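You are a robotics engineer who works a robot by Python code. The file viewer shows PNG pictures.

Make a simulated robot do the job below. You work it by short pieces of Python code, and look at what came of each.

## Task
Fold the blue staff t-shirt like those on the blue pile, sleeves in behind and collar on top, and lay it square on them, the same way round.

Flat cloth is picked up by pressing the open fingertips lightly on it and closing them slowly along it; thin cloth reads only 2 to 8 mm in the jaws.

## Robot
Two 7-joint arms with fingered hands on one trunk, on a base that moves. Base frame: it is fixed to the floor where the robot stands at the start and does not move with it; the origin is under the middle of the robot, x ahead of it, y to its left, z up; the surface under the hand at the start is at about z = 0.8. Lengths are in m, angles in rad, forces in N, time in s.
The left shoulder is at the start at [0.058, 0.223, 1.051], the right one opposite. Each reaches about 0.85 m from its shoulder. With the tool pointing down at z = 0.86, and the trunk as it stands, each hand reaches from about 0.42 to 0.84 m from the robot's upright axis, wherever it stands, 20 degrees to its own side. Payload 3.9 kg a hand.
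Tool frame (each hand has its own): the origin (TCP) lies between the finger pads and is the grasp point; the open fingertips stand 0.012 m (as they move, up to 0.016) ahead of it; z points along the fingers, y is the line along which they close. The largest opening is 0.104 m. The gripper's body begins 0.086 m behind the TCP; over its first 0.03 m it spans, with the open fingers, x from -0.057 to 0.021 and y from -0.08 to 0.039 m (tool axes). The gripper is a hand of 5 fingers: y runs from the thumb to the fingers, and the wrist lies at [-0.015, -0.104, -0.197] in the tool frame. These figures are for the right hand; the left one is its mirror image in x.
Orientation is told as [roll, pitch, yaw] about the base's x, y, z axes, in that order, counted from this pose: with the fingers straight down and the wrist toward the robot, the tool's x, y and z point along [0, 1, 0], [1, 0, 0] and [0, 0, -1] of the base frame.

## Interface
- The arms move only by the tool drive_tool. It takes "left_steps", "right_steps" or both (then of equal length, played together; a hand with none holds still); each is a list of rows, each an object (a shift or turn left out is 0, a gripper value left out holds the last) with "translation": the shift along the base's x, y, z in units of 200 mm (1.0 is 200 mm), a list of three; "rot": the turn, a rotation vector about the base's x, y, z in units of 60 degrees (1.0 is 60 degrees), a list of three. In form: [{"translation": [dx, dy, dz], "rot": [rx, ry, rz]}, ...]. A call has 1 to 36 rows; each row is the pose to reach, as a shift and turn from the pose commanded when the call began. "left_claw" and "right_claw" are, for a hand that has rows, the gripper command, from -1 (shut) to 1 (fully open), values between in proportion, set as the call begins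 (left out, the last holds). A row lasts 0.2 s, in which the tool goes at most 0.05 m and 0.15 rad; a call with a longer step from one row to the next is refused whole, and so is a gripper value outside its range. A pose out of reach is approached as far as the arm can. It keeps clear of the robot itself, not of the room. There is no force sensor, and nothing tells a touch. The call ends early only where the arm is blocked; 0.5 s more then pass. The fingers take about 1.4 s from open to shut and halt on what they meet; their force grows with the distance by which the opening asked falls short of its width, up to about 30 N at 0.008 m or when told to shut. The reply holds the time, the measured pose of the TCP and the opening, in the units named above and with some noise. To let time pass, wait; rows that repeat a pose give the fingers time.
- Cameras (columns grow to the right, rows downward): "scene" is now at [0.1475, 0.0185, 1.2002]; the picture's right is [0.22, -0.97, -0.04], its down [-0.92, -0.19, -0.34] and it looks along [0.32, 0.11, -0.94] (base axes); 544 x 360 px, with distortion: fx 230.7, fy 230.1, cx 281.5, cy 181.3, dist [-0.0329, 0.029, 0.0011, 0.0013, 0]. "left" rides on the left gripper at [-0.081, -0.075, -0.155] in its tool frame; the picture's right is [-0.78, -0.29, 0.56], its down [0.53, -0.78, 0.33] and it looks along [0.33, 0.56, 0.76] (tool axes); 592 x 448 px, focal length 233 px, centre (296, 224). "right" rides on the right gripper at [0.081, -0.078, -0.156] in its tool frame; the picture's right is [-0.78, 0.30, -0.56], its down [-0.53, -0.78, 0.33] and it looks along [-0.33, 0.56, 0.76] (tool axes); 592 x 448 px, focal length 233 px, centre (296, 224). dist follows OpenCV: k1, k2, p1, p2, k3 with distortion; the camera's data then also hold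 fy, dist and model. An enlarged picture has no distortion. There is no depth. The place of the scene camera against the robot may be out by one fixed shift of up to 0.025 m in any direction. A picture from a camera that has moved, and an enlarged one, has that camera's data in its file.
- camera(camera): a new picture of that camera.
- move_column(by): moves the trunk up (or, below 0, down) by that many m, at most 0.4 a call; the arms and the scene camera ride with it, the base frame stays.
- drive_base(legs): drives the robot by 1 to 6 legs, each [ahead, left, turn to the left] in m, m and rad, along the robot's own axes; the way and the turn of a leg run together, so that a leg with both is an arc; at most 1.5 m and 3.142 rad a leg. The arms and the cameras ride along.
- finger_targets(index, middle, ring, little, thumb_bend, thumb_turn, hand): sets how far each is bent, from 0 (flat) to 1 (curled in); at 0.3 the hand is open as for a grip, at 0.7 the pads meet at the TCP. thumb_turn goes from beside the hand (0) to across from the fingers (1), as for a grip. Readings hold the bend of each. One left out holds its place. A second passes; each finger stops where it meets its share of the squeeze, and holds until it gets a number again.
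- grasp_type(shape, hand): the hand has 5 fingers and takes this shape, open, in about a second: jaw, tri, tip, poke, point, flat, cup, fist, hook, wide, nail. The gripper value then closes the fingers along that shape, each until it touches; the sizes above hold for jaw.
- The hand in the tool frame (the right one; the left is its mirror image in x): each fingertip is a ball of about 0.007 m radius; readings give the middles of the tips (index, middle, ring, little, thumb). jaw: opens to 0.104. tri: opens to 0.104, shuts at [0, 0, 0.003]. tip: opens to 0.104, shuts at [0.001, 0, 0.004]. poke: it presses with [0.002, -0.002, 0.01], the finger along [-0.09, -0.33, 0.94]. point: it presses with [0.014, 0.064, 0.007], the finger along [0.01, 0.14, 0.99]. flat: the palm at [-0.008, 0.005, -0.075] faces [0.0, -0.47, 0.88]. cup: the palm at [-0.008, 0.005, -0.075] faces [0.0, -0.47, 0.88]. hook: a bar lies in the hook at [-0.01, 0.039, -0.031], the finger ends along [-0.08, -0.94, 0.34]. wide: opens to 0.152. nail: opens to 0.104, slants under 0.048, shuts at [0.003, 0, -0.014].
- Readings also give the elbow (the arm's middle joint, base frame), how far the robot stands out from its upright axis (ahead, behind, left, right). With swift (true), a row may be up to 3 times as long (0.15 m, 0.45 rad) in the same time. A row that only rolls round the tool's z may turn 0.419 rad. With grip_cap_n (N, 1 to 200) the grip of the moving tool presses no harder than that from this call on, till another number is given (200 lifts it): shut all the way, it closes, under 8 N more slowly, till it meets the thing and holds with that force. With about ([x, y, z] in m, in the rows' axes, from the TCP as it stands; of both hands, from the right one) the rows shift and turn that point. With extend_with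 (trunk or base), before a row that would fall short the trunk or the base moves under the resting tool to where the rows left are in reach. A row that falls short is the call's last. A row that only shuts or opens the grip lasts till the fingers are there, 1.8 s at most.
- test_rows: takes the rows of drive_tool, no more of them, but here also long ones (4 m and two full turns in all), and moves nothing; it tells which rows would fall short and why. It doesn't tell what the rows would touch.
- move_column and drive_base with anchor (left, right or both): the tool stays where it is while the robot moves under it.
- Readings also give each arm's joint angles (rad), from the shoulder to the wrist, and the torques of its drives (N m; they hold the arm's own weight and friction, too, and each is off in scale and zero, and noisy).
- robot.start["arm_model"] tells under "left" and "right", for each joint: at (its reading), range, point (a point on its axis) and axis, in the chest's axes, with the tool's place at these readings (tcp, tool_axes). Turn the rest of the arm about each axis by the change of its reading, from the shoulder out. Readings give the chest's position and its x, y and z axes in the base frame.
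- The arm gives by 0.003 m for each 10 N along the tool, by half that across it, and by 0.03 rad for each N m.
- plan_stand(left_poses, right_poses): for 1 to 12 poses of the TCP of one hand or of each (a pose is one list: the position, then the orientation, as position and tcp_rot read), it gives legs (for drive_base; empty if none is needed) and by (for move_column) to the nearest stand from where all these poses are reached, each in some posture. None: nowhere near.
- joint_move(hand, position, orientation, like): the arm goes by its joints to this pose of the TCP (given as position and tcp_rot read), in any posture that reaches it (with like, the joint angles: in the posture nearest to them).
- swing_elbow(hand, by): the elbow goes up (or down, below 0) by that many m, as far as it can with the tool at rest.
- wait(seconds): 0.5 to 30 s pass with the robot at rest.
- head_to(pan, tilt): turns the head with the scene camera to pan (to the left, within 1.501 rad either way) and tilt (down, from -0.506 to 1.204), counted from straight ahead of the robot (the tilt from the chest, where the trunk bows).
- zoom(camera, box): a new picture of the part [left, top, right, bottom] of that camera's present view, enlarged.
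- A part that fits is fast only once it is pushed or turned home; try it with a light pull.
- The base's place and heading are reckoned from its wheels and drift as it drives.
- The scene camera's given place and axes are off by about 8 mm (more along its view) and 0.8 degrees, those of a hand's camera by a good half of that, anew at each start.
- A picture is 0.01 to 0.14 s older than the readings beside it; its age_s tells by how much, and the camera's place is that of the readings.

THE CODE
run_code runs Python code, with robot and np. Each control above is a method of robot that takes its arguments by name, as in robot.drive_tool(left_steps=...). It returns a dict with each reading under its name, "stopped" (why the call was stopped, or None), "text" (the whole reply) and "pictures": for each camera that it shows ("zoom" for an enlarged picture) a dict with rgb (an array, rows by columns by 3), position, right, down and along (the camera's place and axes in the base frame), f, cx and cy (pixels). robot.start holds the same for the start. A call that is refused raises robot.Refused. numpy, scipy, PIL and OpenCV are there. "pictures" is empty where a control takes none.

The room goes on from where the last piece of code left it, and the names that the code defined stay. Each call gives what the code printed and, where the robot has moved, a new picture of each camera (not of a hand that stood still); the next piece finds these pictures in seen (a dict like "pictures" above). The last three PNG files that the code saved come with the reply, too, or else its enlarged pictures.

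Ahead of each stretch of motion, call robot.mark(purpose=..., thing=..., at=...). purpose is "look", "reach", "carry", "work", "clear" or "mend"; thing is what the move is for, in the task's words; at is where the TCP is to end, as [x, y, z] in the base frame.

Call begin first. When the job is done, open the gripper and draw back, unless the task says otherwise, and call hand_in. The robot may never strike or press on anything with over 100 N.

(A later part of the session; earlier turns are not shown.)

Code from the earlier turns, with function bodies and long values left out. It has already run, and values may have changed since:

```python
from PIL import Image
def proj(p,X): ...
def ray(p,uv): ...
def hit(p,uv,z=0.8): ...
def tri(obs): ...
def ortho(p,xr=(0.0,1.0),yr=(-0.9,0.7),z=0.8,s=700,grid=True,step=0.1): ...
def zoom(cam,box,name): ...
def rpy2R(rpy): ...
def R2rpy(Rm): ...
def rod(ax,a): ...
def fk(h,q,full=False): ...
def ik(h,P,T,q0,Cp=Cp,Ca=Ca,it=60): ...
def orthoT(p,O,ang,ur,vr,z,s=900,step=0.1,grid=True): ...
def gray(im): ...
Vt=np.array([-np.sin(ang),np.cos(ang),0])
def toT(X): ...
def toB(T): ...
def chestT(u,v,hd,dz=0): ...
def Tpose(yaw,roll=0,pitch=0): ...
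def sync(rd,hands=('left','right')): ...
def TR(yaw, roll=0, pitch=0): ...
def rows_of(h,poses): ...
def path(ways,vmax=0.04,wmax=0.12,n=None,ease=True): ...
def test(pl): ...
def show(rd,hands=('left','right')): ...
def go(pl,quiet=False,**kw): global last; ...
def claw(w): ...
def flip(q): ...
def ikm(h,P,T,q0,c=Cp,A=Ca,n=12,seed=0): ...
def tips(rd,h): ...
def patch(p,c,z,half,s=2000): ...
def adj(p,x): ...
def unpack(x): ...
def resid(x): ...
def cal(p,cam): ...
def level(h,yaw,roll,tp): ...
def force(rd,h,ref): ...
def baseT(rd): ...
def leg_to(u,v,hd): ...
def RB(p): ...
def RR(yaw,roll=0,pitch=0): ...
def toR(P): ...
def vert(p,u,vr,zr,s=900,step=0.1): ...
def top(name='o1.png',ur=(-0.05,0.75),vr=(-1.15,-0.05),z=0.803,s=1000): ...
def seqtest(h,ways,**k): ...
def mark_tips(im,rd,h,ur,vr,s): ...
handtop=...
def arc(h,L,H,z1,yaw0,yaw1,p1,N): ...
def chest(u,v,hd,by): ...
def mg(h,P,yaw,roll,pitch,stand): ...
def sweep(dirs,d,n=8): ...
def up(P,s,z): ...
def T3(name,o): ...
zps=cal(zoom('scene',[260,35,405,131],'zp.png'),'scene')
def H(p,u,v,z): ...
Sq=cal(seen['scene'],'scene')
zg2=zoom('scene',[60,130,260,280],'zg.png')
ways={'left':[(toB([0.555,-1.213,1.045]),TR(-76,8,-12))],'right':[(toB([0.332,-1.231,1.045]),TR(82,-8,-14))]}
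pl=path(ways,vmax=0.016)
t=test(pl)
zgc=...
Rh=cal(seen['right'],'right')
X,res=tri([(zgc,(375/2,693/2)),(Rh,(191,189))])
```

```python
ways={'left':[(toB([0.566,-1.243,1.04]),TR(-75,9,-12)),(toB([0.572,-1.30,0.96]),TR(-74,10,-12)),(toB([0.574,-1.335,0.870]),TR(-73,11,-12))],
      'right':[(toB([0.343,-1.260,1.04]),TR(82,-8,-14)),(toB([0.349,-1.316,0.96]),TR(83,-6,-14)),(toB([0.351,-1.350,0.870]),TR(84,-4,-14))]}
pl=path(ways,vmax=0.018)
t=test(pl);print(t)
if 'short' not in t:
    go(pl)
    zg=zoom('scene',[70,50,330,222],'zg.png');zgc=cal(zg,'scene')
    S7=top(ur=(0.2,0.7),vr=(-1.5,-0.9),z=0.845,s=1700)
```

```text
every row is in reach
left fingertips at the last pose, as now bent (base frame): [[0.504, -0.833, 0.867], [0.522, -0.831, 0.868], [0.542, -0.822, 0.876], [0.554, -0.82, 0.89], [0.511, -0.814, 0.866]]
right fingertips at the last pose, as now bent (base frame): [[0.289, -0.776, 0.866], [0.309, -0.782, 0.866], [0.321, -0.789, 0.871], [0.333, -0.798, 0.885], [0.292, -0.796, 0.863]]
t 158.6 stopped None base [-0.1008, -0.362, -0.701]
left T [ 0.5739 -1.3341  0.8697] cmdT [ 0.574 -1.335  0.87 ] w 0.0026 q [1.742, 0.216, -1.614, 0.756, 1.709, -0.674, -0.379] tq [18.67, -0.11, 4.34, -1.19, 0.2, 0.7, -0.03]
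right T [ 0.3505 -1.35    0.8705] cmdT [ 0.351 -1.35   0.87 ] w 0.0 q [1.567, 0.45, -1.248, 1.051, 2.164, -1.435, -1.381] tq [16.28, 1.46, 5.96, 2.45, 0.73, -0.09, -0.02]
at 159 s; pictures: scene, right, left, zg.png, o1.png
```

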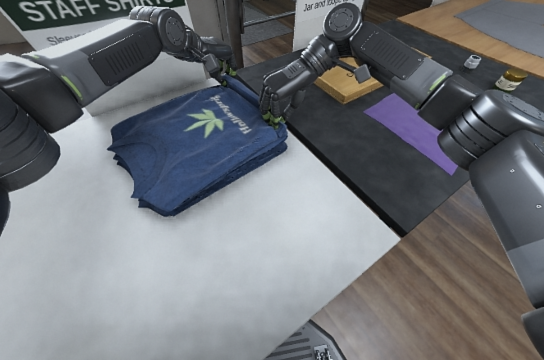

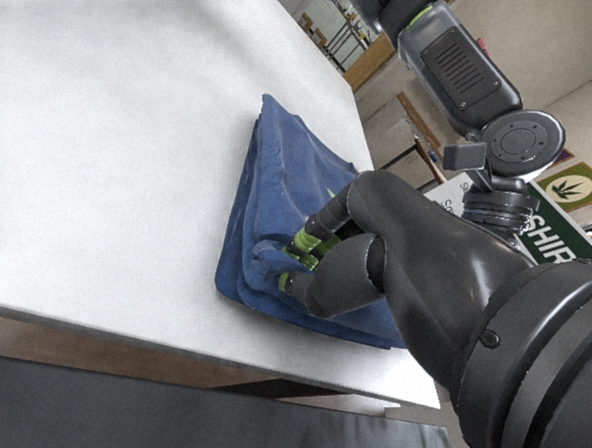

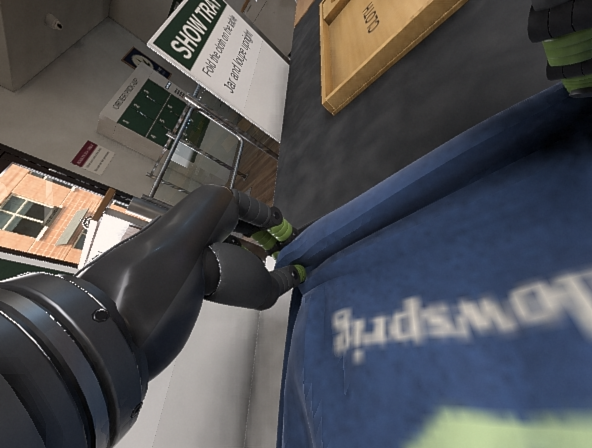

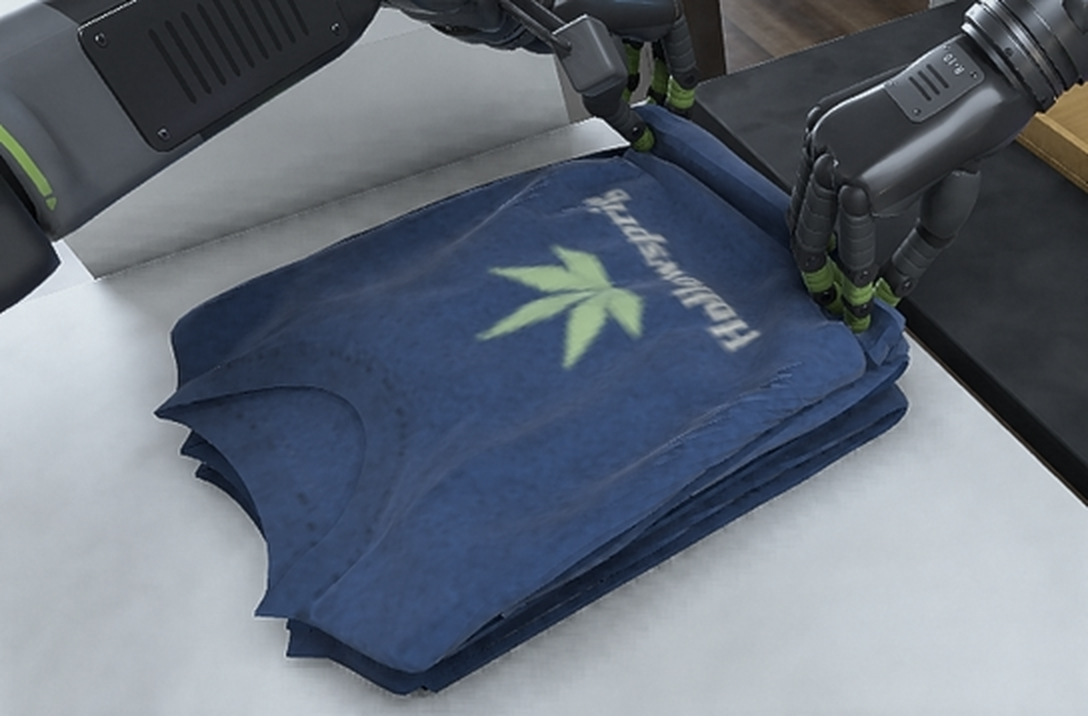

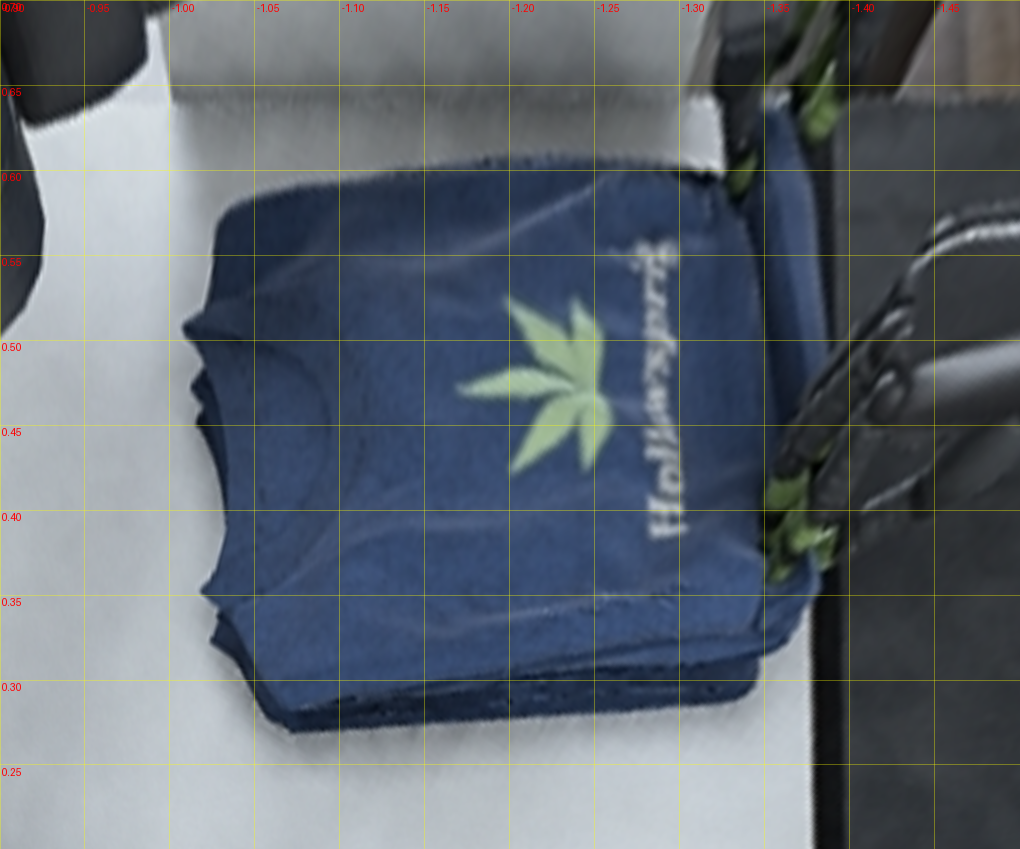

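```python
robot.mark(purpose="clear", thing="folded blue staff t-shirt on the blue pile", at=toB([0.55,-1.36,0.96]).tolist())
pl={'left':[(toB([0.574+0.0005*i,-1.335-0.004*i,0.870]),TR(-73,11,-12)) for i in(1,2,3)],
    'right':[(toB([0.351+0.0005*i,-1.350-0.004*i,0.870]),TR(84,-4,-14+2*i)) for i in(1,2,3)]}
go(pl,left_claw=claw(0.045),right_claw=claw(0.045))
zg=zoom('scene',[170,50,330,156],'zg.png')
zl=zoom('left',[220,60,592,342],'zl.png')
zr=zoom('right',[200,180,420,346],'zr.png')
```

```text
t 160.4 stopped None base [-0.1008, -0.362, -0.701]
left T [ 0.5756 -1.3463  0.8693] cmdT [ 0.5755 -1.347   0.87  ] w 0.0458 q [1.733, 0.159, -1.59, 0.667, 1.724, -0.688, -0.428] tq [19.96, -0.48, 4.03, -1.2, 0.31, 0.85, 0.0]
right T [ 0.3525 -1.3617  0.8702] cmdT [ 0.3525 -1.362   0.87  ] w 0.0458 q [1.611, 0.435, -1.283, 1.035, 2.101, -1.461, -1.358] tq [17.76, 0.44, 6.75, 2.05, 0.96, 0.05, -0.07]
at 161 s; pictures: scene, right, left, zg.png, zl.png, zr.png
```

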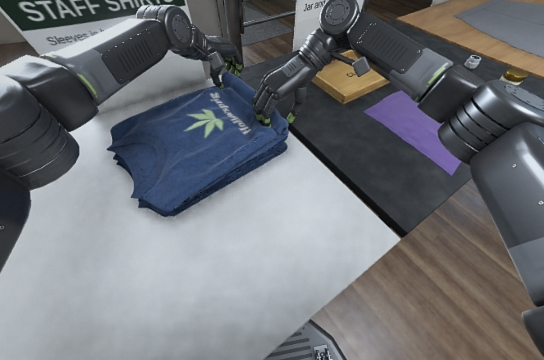

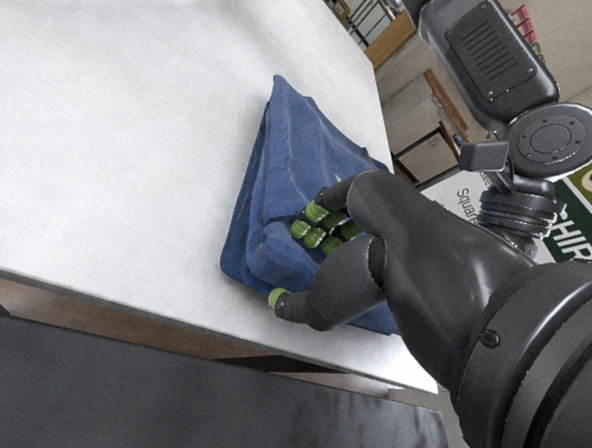

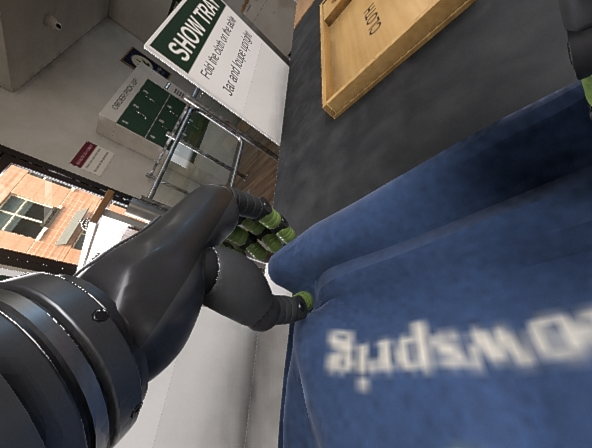

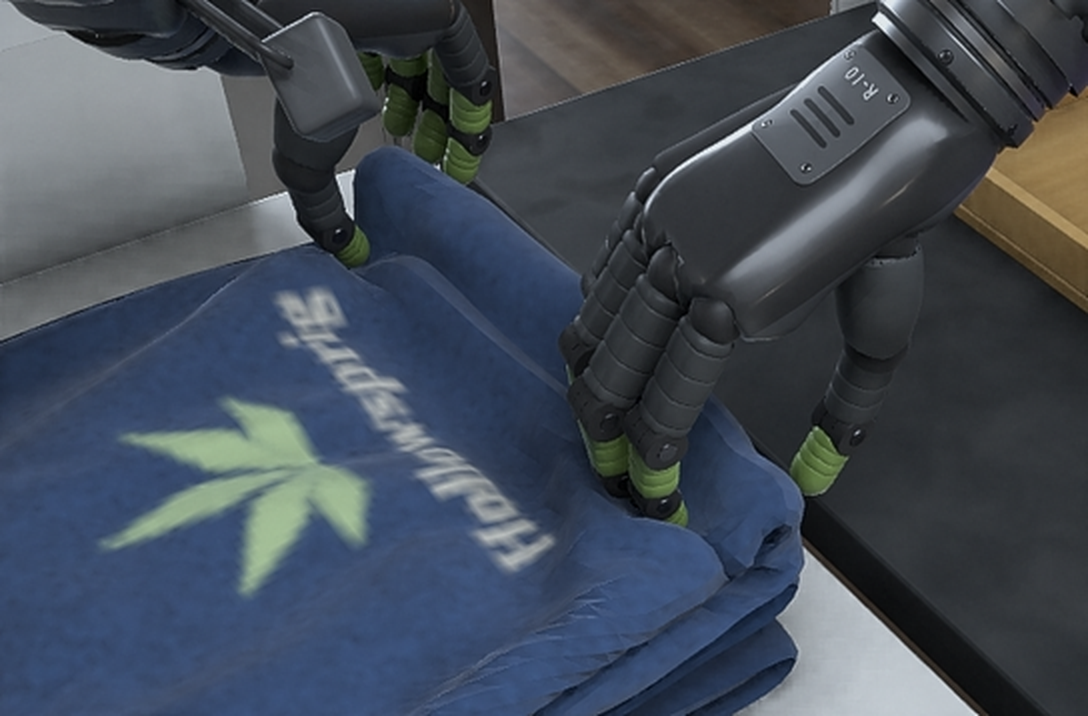

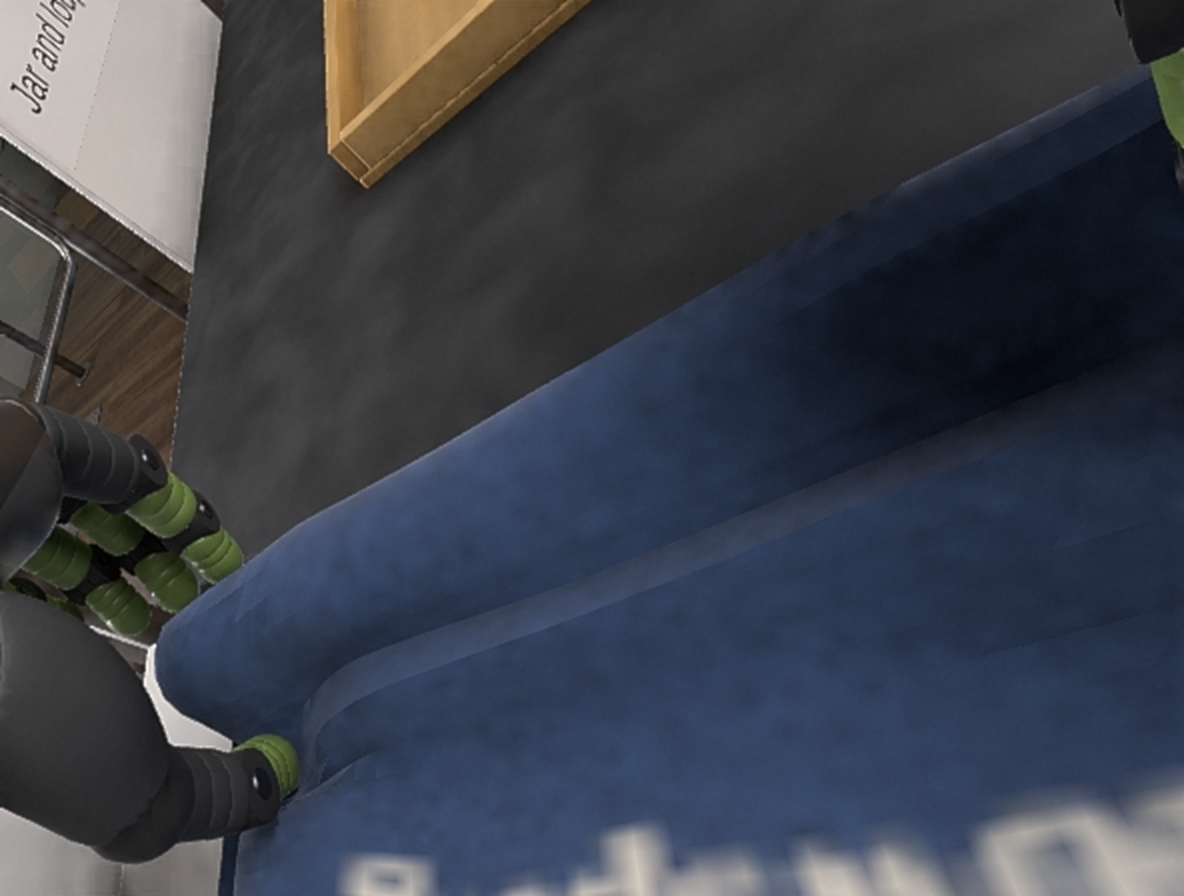

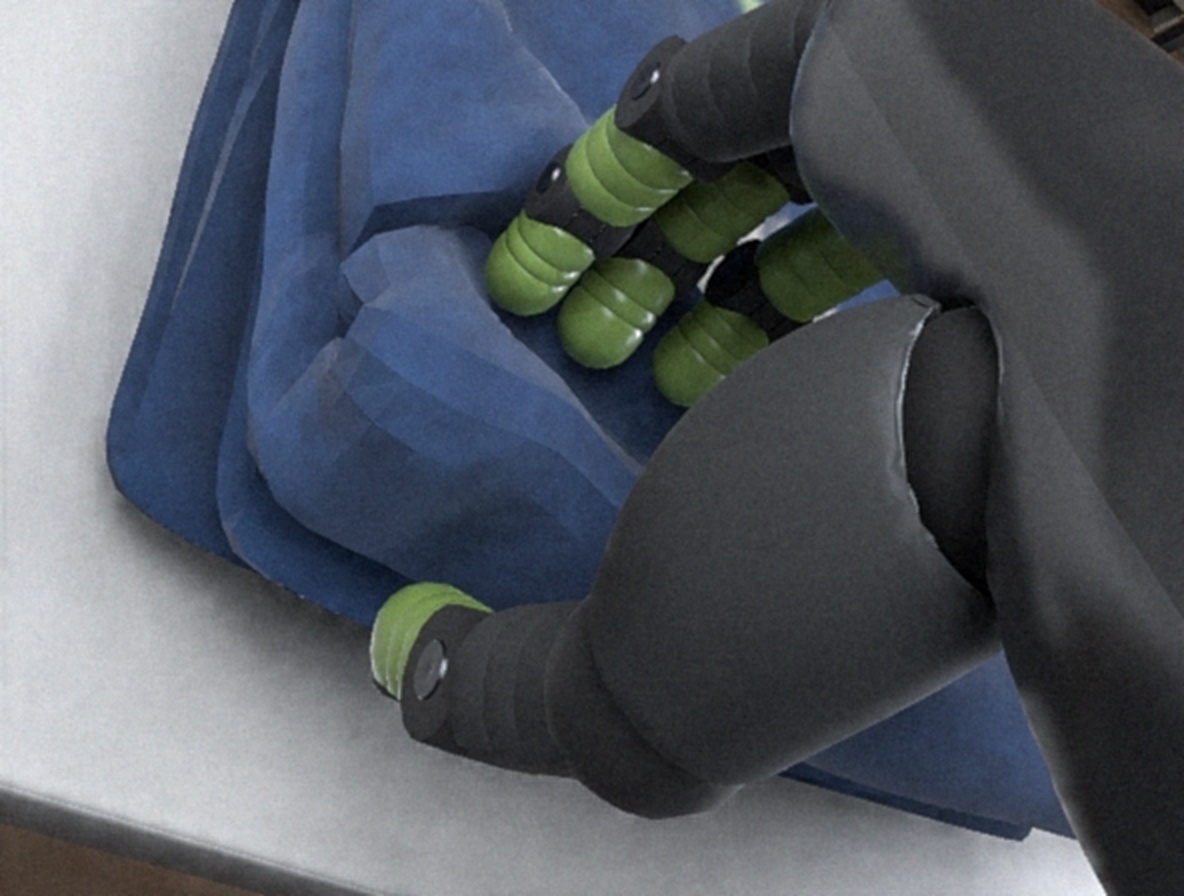

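```python
ways={'left':[(toB([0.575,-1.372,0.872]),TR(-71,12,-15)),(toB([0.574,-1.402,0.870]),TR(-69,13,-19)),(toB([0.560,-1.405,0.925]),TR(-66,13,-20))],
      'right':[(toB([0.356,-1.385,0.872]),TR(82,-4,-4)),(toB([0.359,-1.413,0.868]),TR(80,-4,0)),(toB([0.350,-1.418,0.925]),TR(72,-4,0))]}
pl=path(ways,vmax=0.012)
t=test(pl);print(t)
if 'short' not in t:
    go(pl)
    zg=zoom('scene',[70,50,330,222],'zg.png');zgc=cal(zg,'scene')
    zr=zoom('right',[160,60,460,287],'zr.png')
    zl=zoom('left',[240,150,592,448],'zl.png')
```

```text
every row is in reach
left fingertips at the last pose, as now bent (base frame): [[0.483, -0.916, 0.93], [0.5, -0.912, 0.934], [0.515, -0.907, 0.941], [0.525, -0.902, 0.956], [0.479, -0.858, 0.911]]
right fingertips at the last pose, as now bent (base frame): [[0.289, -0.819, 0.92], [0.302, -0.828, 0.922], [0.316, -0.837, 0.927], [0.329, -0.842, 0.94], [0.26, -0.873, 0.922]]
t 163.1 stopped None base [-0.1008, -0.362, -0.701]
left T [ 0.5598 -1.4048  0.9245] cmdT [ 0.56  -1.405  0.925] w 0.0454 q [1.854, 0.066, -1.775, 0.724, 1.529, -0.531, 0.056] tq [19.92, 0.23, 4.65, -2.1, 0.04, 0.88, -0.02]
right T [ 0.3495 -1.4175  0.9244] cmdT [ 0.35  -1.418  0.925] w 0.0458 q [1.751, 0.511, -1.321, 1.068, 2.014, -1.466, -1.15] tq [17.51, 0.42, 6.85, 1.55, 0.78, 0.23, -0.06]
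at 163 s; pictures: scene, right, left, zg.png, zr.png, zl.png
```

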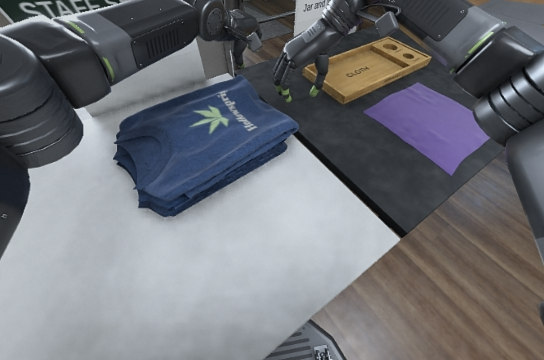

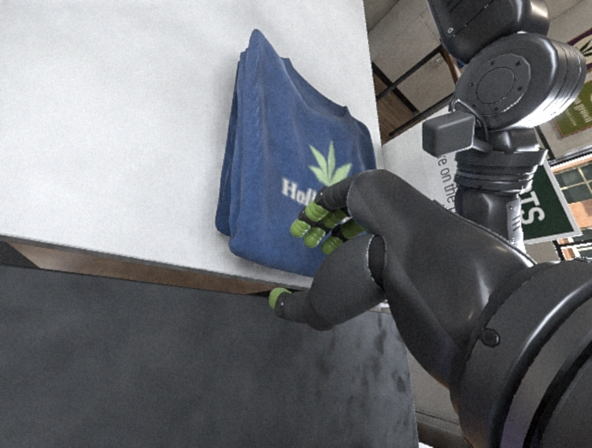

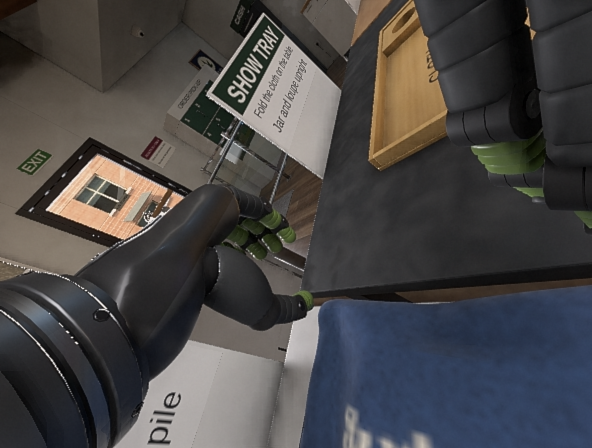

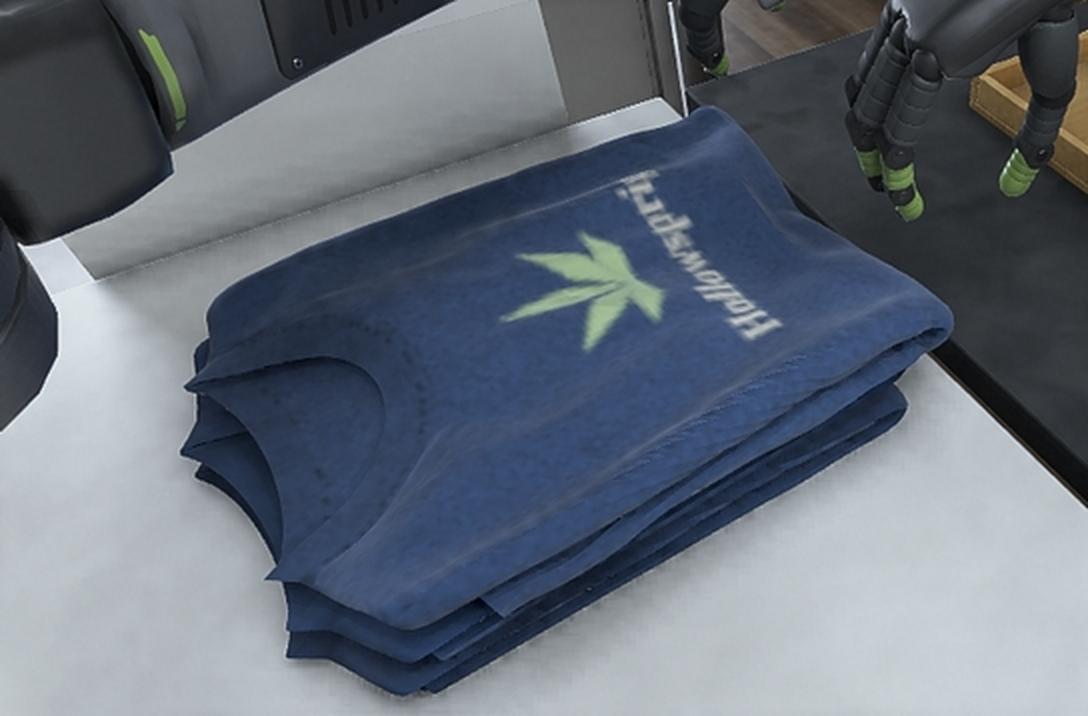

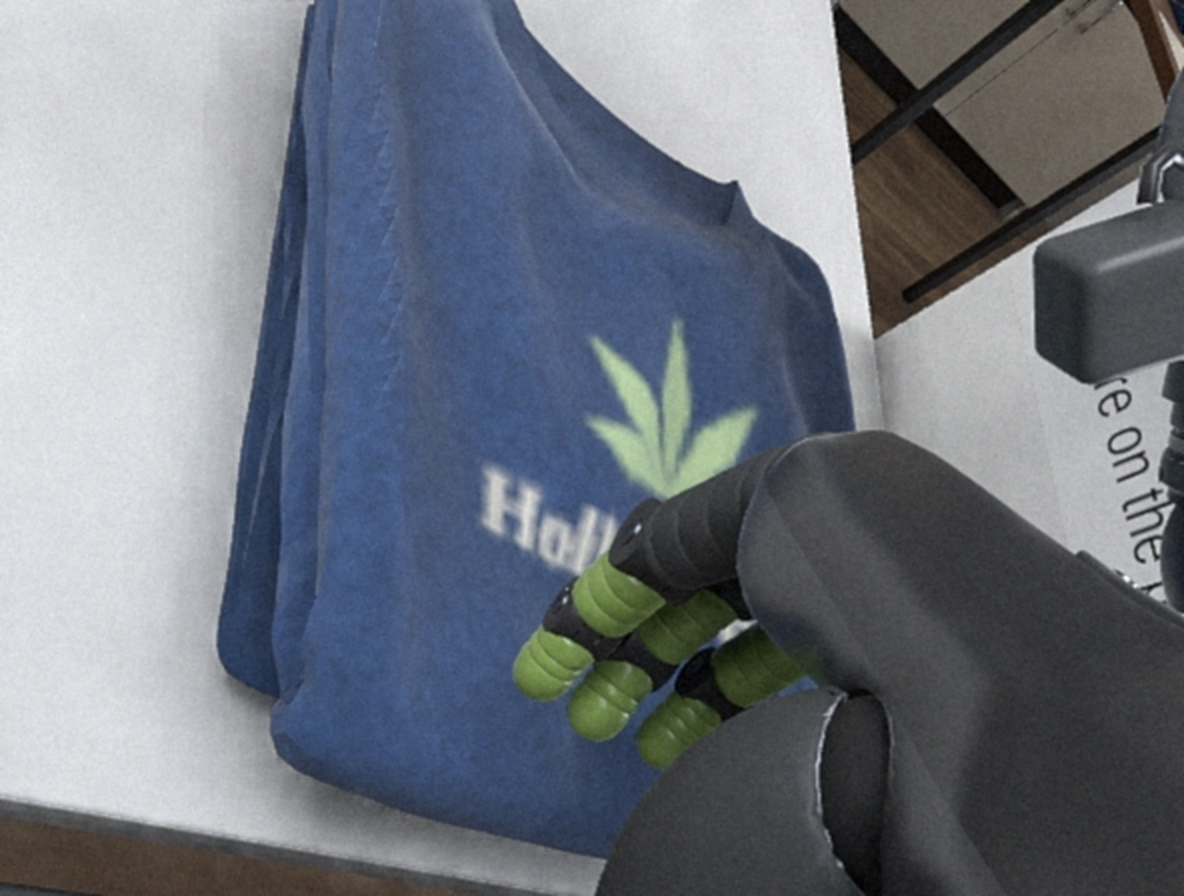

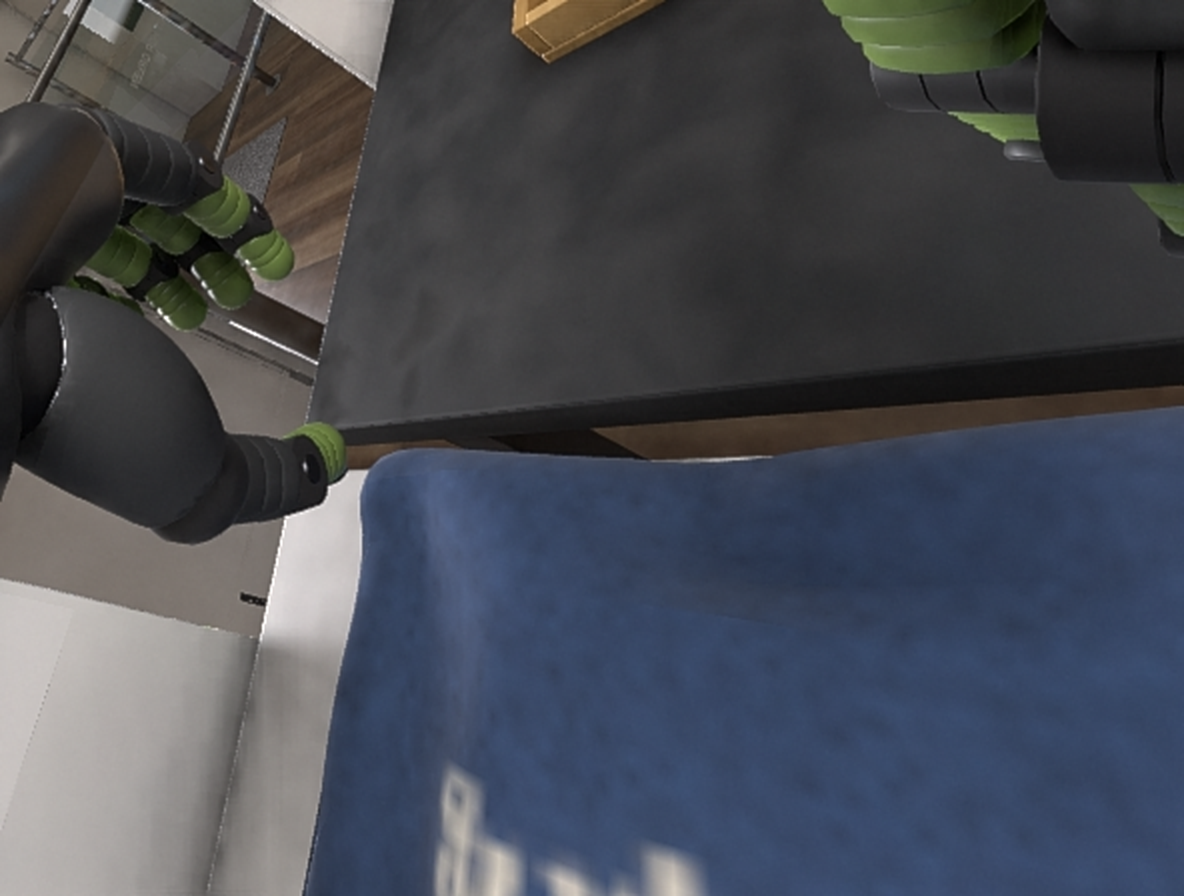

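```python
Rh=cal(seen['right'],'right');Lh=cal(seen['left'],'left');zrc=cal(zr,'right');zlc=cal(zl,'left')
def T2(name,o):
    X,res=tri(o);print(name,toT(X).round(3),np.round(res,4));return toT(X)
h2=lambda u,v:(u/2,v/2)
T2('far tip',[(zgc,h2(186,389)),(zrc,h2(735,182))])
T2('leaf tip',[(zgc,h2(500,321)),(zrc,h2(678,318))])
T2('leaf near tip',[(zgc,h2(585,351)),(zrc,h2(591,335))])
T2('H top',[(zgc,h2(757,338)),(zrc,h2(484,467))])
T2('near shoulder',[(zgc,h2(400,627)),(Rh,(256,29))])
T2('near fold corner',[(zgc,h2(950,325)),(zrc,h2(280,745))])
T2('far fold corner',[(zgc,h2(712,110)),(zlc,h2(385,465))])
T2('far shoulder',[(zgc,h2(212,305)),(zrc,h2(815,268))])
T2('pile low near fold',[(zgc,h2(906,405)),(zrc,h2(222,660))])
print('near tip',[H(zgc,266,578,z) for z in(0.845,0.85,0.855)])
print('pile tips',H(zgc,181,453,0.821),H(zgc,288,628,0.819),'pile near sh',H(zgc,435,660,0.829))
print('hem near corner',[H(zgc,502,615,z) for z in(0.83,0.835,0.84)])
S7=top(ur=(0.2,0.7),vr=(-1.5,-0.9),z=0.855,s=1700)
```

```text
far tip [ 0.522 -1.024  0.841] [0.0001 0.0001]
leaf tip [ 0.452 -1.182  0.865] [0. 0.]
leaf near tip [ 0.411 -1.212  0.86 ] [0.0003 0.0003]
H top [ 0.368 -1.294  0.862] [0. 0.]
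near shoulder [ 0.294 -1.072  0.867] [0.002 0.002]
near fold corner [ 0.322 -1.395  0.855] [0.0017 0.0017]
far fold corner [ 0.6   -1.396  0.845] [0.0034 0.0034]
far shoulder [ 0.579 -1.053  0.847] [0.0013 0.0013]
pile low near fold [ 0.315 -1.362  0.815] [0.0017 0.0017]
near tip [array([ 0.369, -1.028,  0.845]), array([ 0.364, -1.029,  0.85 ]), array([ 0.36 , -1.03 ,  0.855])]
pile tips [ 0.5   -1.006  0.821] [ 0.358 -1.023  0.819] pile near sh [ 0.295 -1.076  0.829]
hem near corner [array([ 0.3 , -1.11,  0.83]), array([ 0.297, -1.111,  0.835]), array([ 0.293, -1.111,  0.84 ])]
at 163 s; pictures: o1.png
```

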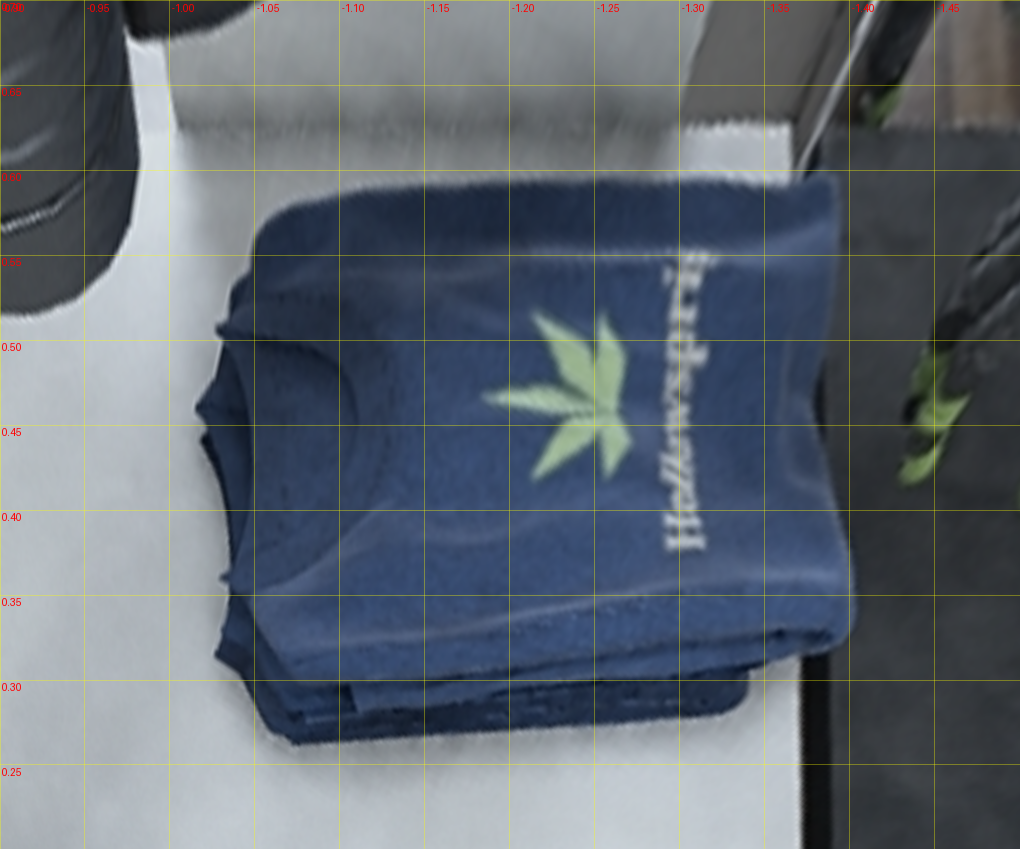

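```python
robot.mark(purpose="mend", thing="folded blue staff t-shirt, square it on the pile", at=toB([0.534,-1.105,0.853]).tolist())
RL5=TR(-80,0,-0.5);RR5=TR(85,0,-0.5)
PL5=np.array([0.538,-1.135,0.857]);PR5=np.array([0.342,-1.155,0.857])
ways={'left':[(toB([0.545,-1.22,0.915]),TR(-75,5,-8)),(toB([0.538,-1.138,0.89]),RL5),(toB(PL5+[0,0,0.008]),RL5)],
      'right':[(toB([0.342,-1.235,0.915]),TR(80,-1,0)),(toB([0.342,-1.158,0.89]),RR5),(toB(PR5+[0,0,0.008]),RR5)]}
pl=path(ways,vmax=0.03)
t=test(pl);print(t)
if 'short' not in t:
    ref=go(pl)
    rd=go(path({'left':[(toB(PL5-[0,0,0.002]),RL5)],'right':[(toB(PR5-[0,0,0.002]),RR5)]},vmax=0.005))
    for h in('left','right'):print(force(rd,h,ref),(tips(rd,h)[:,2]-0.007).round(4))
```

```text
every row is in reach
left fingertips at the last pose, as now bent (base frame): [[0.52, -0.648, 0.861], [0.537, -0.65, 0.861], [0.554, -0.651, 0.865], [0.568, -0.654, 0.877], [0.531, -0.589, 0.862]]
right fingertips at the last pose, as now bent (base frame): [[0.338, -0.56, 0.861], [0.354, -0.565, 0.861], [0.37, -0.571, 0.865], [0.385, -0.574, 0.877], [0.324, -0.619, 0.862]]
t 166.2 stopped None base [-0.1008, -0.362, -0.701]
left T [ 0.5377 -1.134   0.8641] cmdT [ 0.538 -1.135  0.865] w 0.0454 q [1.798, 0.721, -1.635, 1.196, 1.958, -0.984, -0.576] tq [16.46, -1.55, 6.49, -1.75, 0.45, 0.56, 0.01]
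right T [ 0.3422 -1.1543  0.8647] cmdT [ 0.342 -1.155  0.865] w 0.0458 q [1.67, 0.152, -1.424, 1.292, 1.951, -1.234, -0.867] tq [16.07, 0.79, 7.64, 1.32, 0.68, 0.23, -0.1]
t 167.5 stopped None base [-0.1008, -0.362, -0.701]
left T [ 0.5372 -1.1346  0.8585] cmdT [ 0.538 -1.135  0.855] w 0.0454 q [1.782, 0.719, -1.632, 1.192, 1.953, -0.972, -0.581] tq [12.87, -1.27, 3.59, -0.94, 0.09, 0.14, -0.01]
right T [ 0.3418 -1.1537  0.8588] cmdT [ 0.342 -1.155  0.855] w 0.0461 q [1.656, 0.15, -1.424, 1.288, 1.944, -1.225, -0.874] tq [13.43, 0.17, 4.64, 1.13, 0.04, -0.28, -0.17]
(array([ 0.59, -0.  ,  0.4 , -0.02,  0.06,  0.08,  0.01]), array([-3.59,  0.28, -2.9 ,  0.81, -0.36, -0.42, -0.02])) [0.848  0.8485 0.8521 0.8645 0.8477]
(array([ 0.42, -0.03,  0.39,  0.03,  0.09,  0.06,  0.01]), array([-2.64, -0.62, -3.  , -0.19, -0.64, -0.51, -0.07])) [0.8476 0.8482 0.8523 0.8641 0.8484]
at 167 s; pictures: scene, right, left
```

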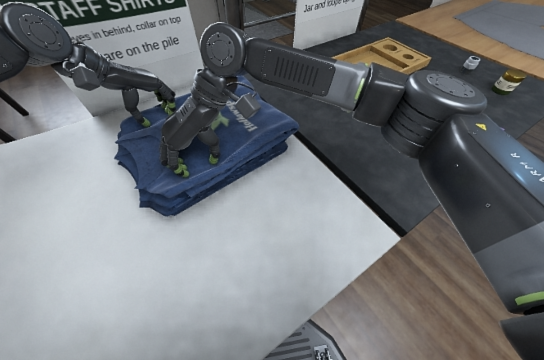

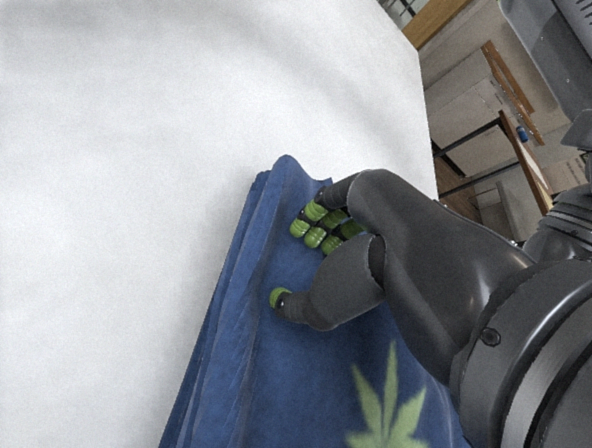

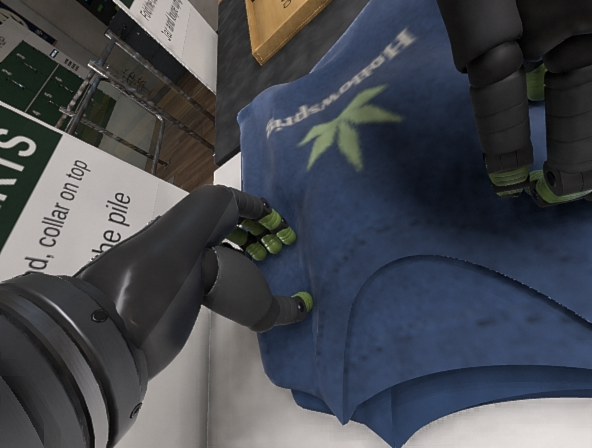

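```python
zA=zoom('scene',[70,50,330,222],'zA.png')
pl={'left':[(toB([0.538-0.001*i,-1.135+0.016*i/3,0.8568]),RL5) for i in range(4)],'right':[(toB([0.342-0.001*i,-1.155+0.009*i/3,0.857]),RR5) for i in range(4)]}
rd=go(pl)
for h in('left','right'):print(force(rd,h,ref),(tips(rd,h)[:,2]-0.007).round(4))
zB=zoom('scene',[70,50,330,222],'zB.png')
a=zA['rgb'].astype(float).mean(2);b=zB['rgb'].astype(float).mean(2)
Image.fromarray(np.clip(np.dstack([a,b,b])*1.8,0,255).astype(np.uint8)).resize((1088,720),Image.LANCZOS).save('df.png')
```

```text
t 168.7 stopped None base [-0.1008, -0.3621, -0.701]
left T [ 0.5346 -1.1207  0.8587] cmdT [ 0.535  -1.119   0.8568] w 0.0454 q [1.78, 0.768, -1.623, 1.243, 1.95, -0.974, -0.581] tq [13.68, 0.44, 4.28, -1.33, 0.03, -0.29, -0.05]
right T [ 0.3395 -1.147   0.859 ] cmdT [ 0.339 -1.146  0.857] w 0.0451 q [1.66, 0.143, -1.428, 1.307, 1.932, -1.216, -0.848] tq [13.77, -2.08, 5.71, 2.24, 0.83, 0.11, 0.04]
(array([ 0.58, -0.  ,  0.4 , -0.01,  0.06,  0.08,  0.01]), array([-2.78,  1.99, -2.21,  0.42, -0.42, -0.85, -0.06])) [0.8479 0.848  0.8524 0.8648 0.8489]
(array([ 0.42, -0.03,  0.39,  0.03,  0.08,  0.06,  0.01]), array([-2.3 , -2.87, -1.93,  0.92,  0.15, -0.12,  0.14])) [0.8489 0.8484 0.8524 0.8642 0.8488]
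at 170 s; pictures: scene, right, left, zA.png, zB.png, df.png
```

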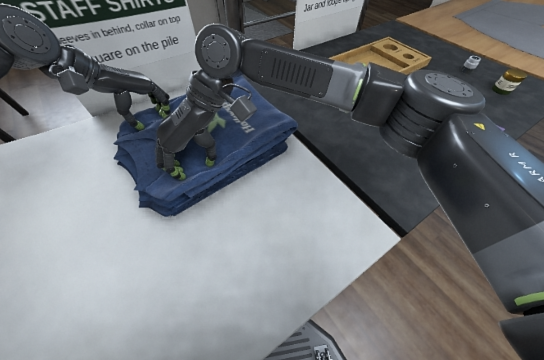

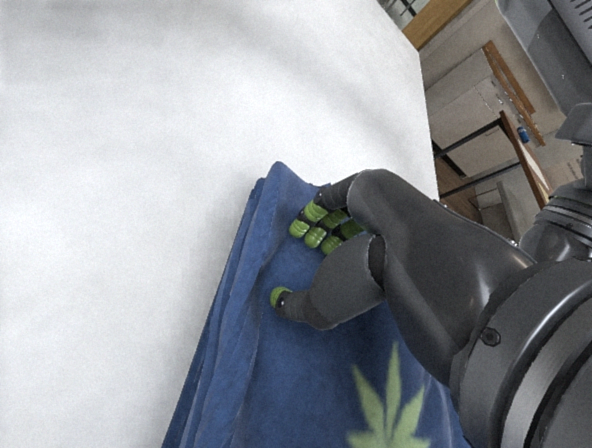

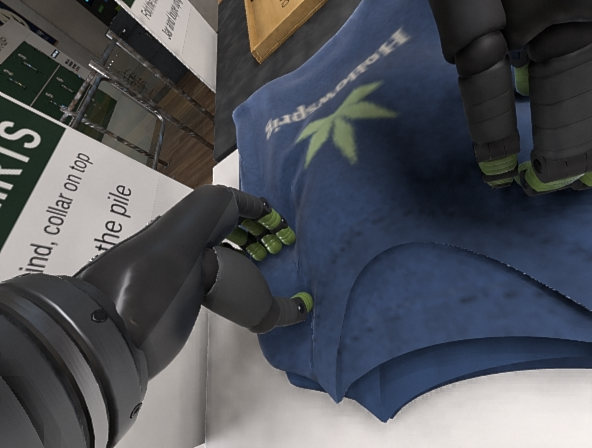

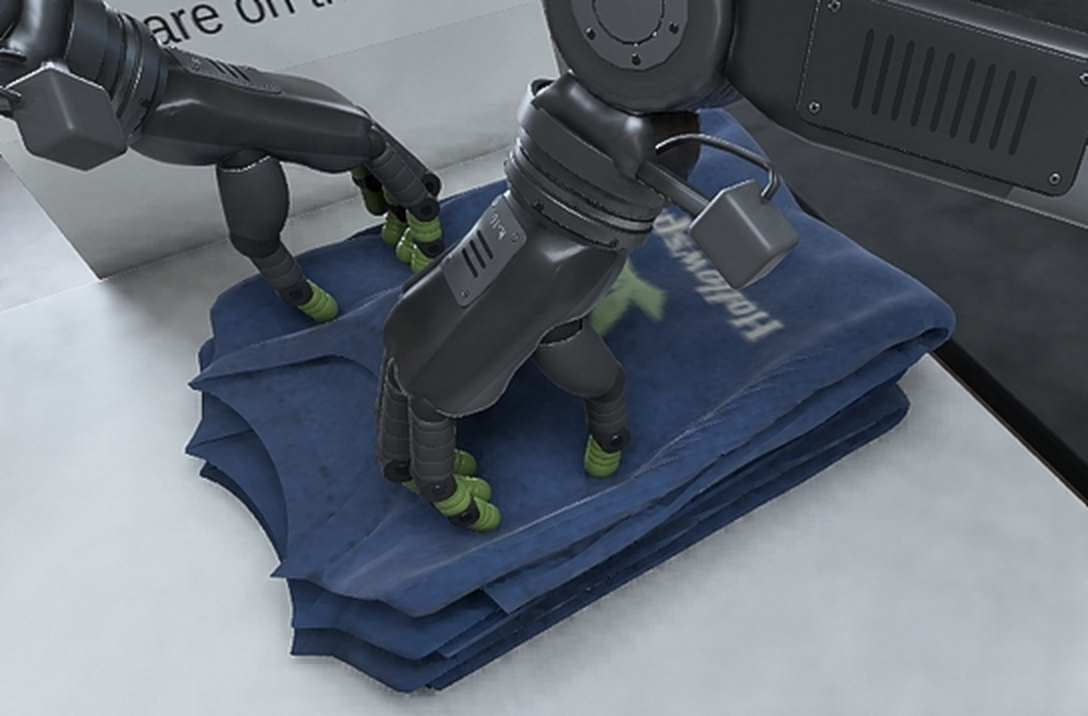

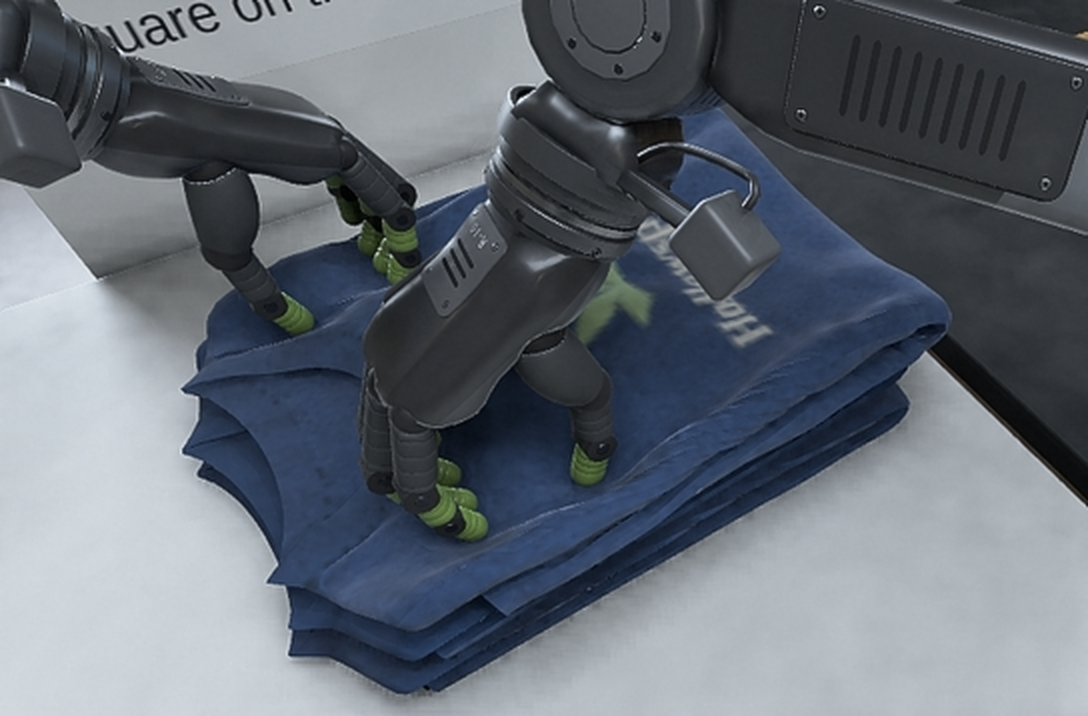

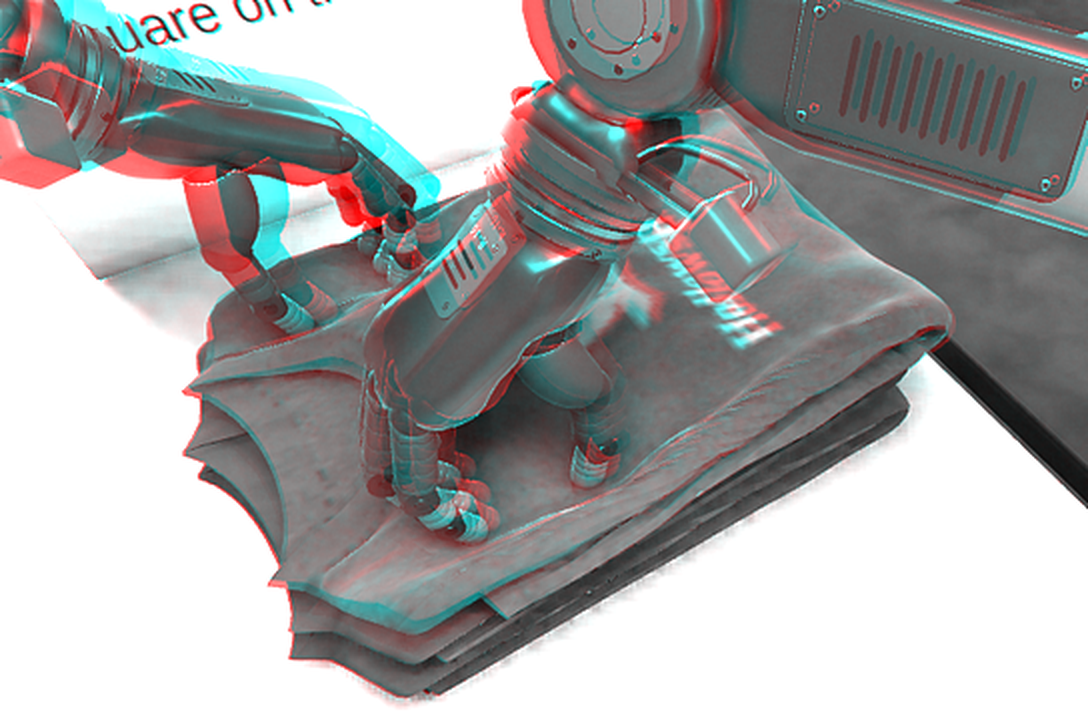

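```python
robot.mark(purpose="mend", thing="folded blue staff t-shirt, grip its side edges to square it", at=toB([0.575,-1.15,0.853]).tolist())
RL6=TR(-8,0,10);RR6=TR(12,0,-12)
PL6=np.array([0.577,-1.150,0.895]);PR6=np.array([0.312,-1.160,0.895])
ways={'left':[(toB([0.537,-1.121,0.885]),TR(-78,0,0)),(toB([0.56,-1.138,0.90]),TR(-40,0,5)),(toB(PL6),RL6)],
      'right':[(toB([0.338,-1.147,0.885]),TR(83,0,-1)),(toB([0.322,-1.155,0.90]),TR(45,0,-6)),(toB(PR6),RR6)]}
pl=path(ways,vmax=0.025,wmax=0.14)
t=test({h:p+[(p[-1][0]-[0,0,0.044],p[-1][1]),(p[-1][0]+0.03*Vt-[0,0,0.034],p[-1][1])] for h,p in pl.items()});print(t)
if 'short' not in t:
    go({h:p[:2] for h,p in pl.items()},quiet=True)
    go({h:p[2:] for h,p in pl.items()},left_claw=claw(0.038),right_claw=claw(0.038))
    handtop('left',PL6,'o1.png',z=0.845);handtop('right',PR6,'o2.png',z=0.845)
    zB=zoom('scene',[70,50,330,222],'zB.png')
```

```text
every row is in reach
left fingertips at the last pose, as now bent (base frame): [[0.594, -0.63, 0.851], [0.6, -0.614, 0.852], [0.608, -0.599, 0.856], [0.617, -0.588, 0.867], [0.542, -0.602, 0.863]]
right fingertips at the last pose, as now bent (base frame): [[0.341, -0.554, 0.863], [0.341, -0.571, 0.863], [0.339, -0.588, 0.867], [0.338, -0.603, 0.879], [0.282, -0.557, 0.852]]
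t 173.9 stopped None base [-0.1008, -0.362, -0.701]
left T [ 0.5768 -1.1492  0.8946] cmdT [ 0.577 -1.15   0.895] w 0.0384 q [2.019, 0.45, -1.941, 1.07, 1.524, -1.19, 0.962] tq [17.78, -2.27, 5.34, -3.34, -0.26, 0.21, -0.05]
right T [ 0.3122 -1.1597  0.8948] cmdT [ 0.312 -1.16   0.895] w 0.0387 q [1.84, 0.344, -1.616, 2.054, 0.846, -1.143, 1.25] tq [13.61, 1.28, 7.75, 0.21, -0.68, 0.24, -0.03]
at 174 s; pictures: scene, right, left, o1.png, o2.png, zB.png
```

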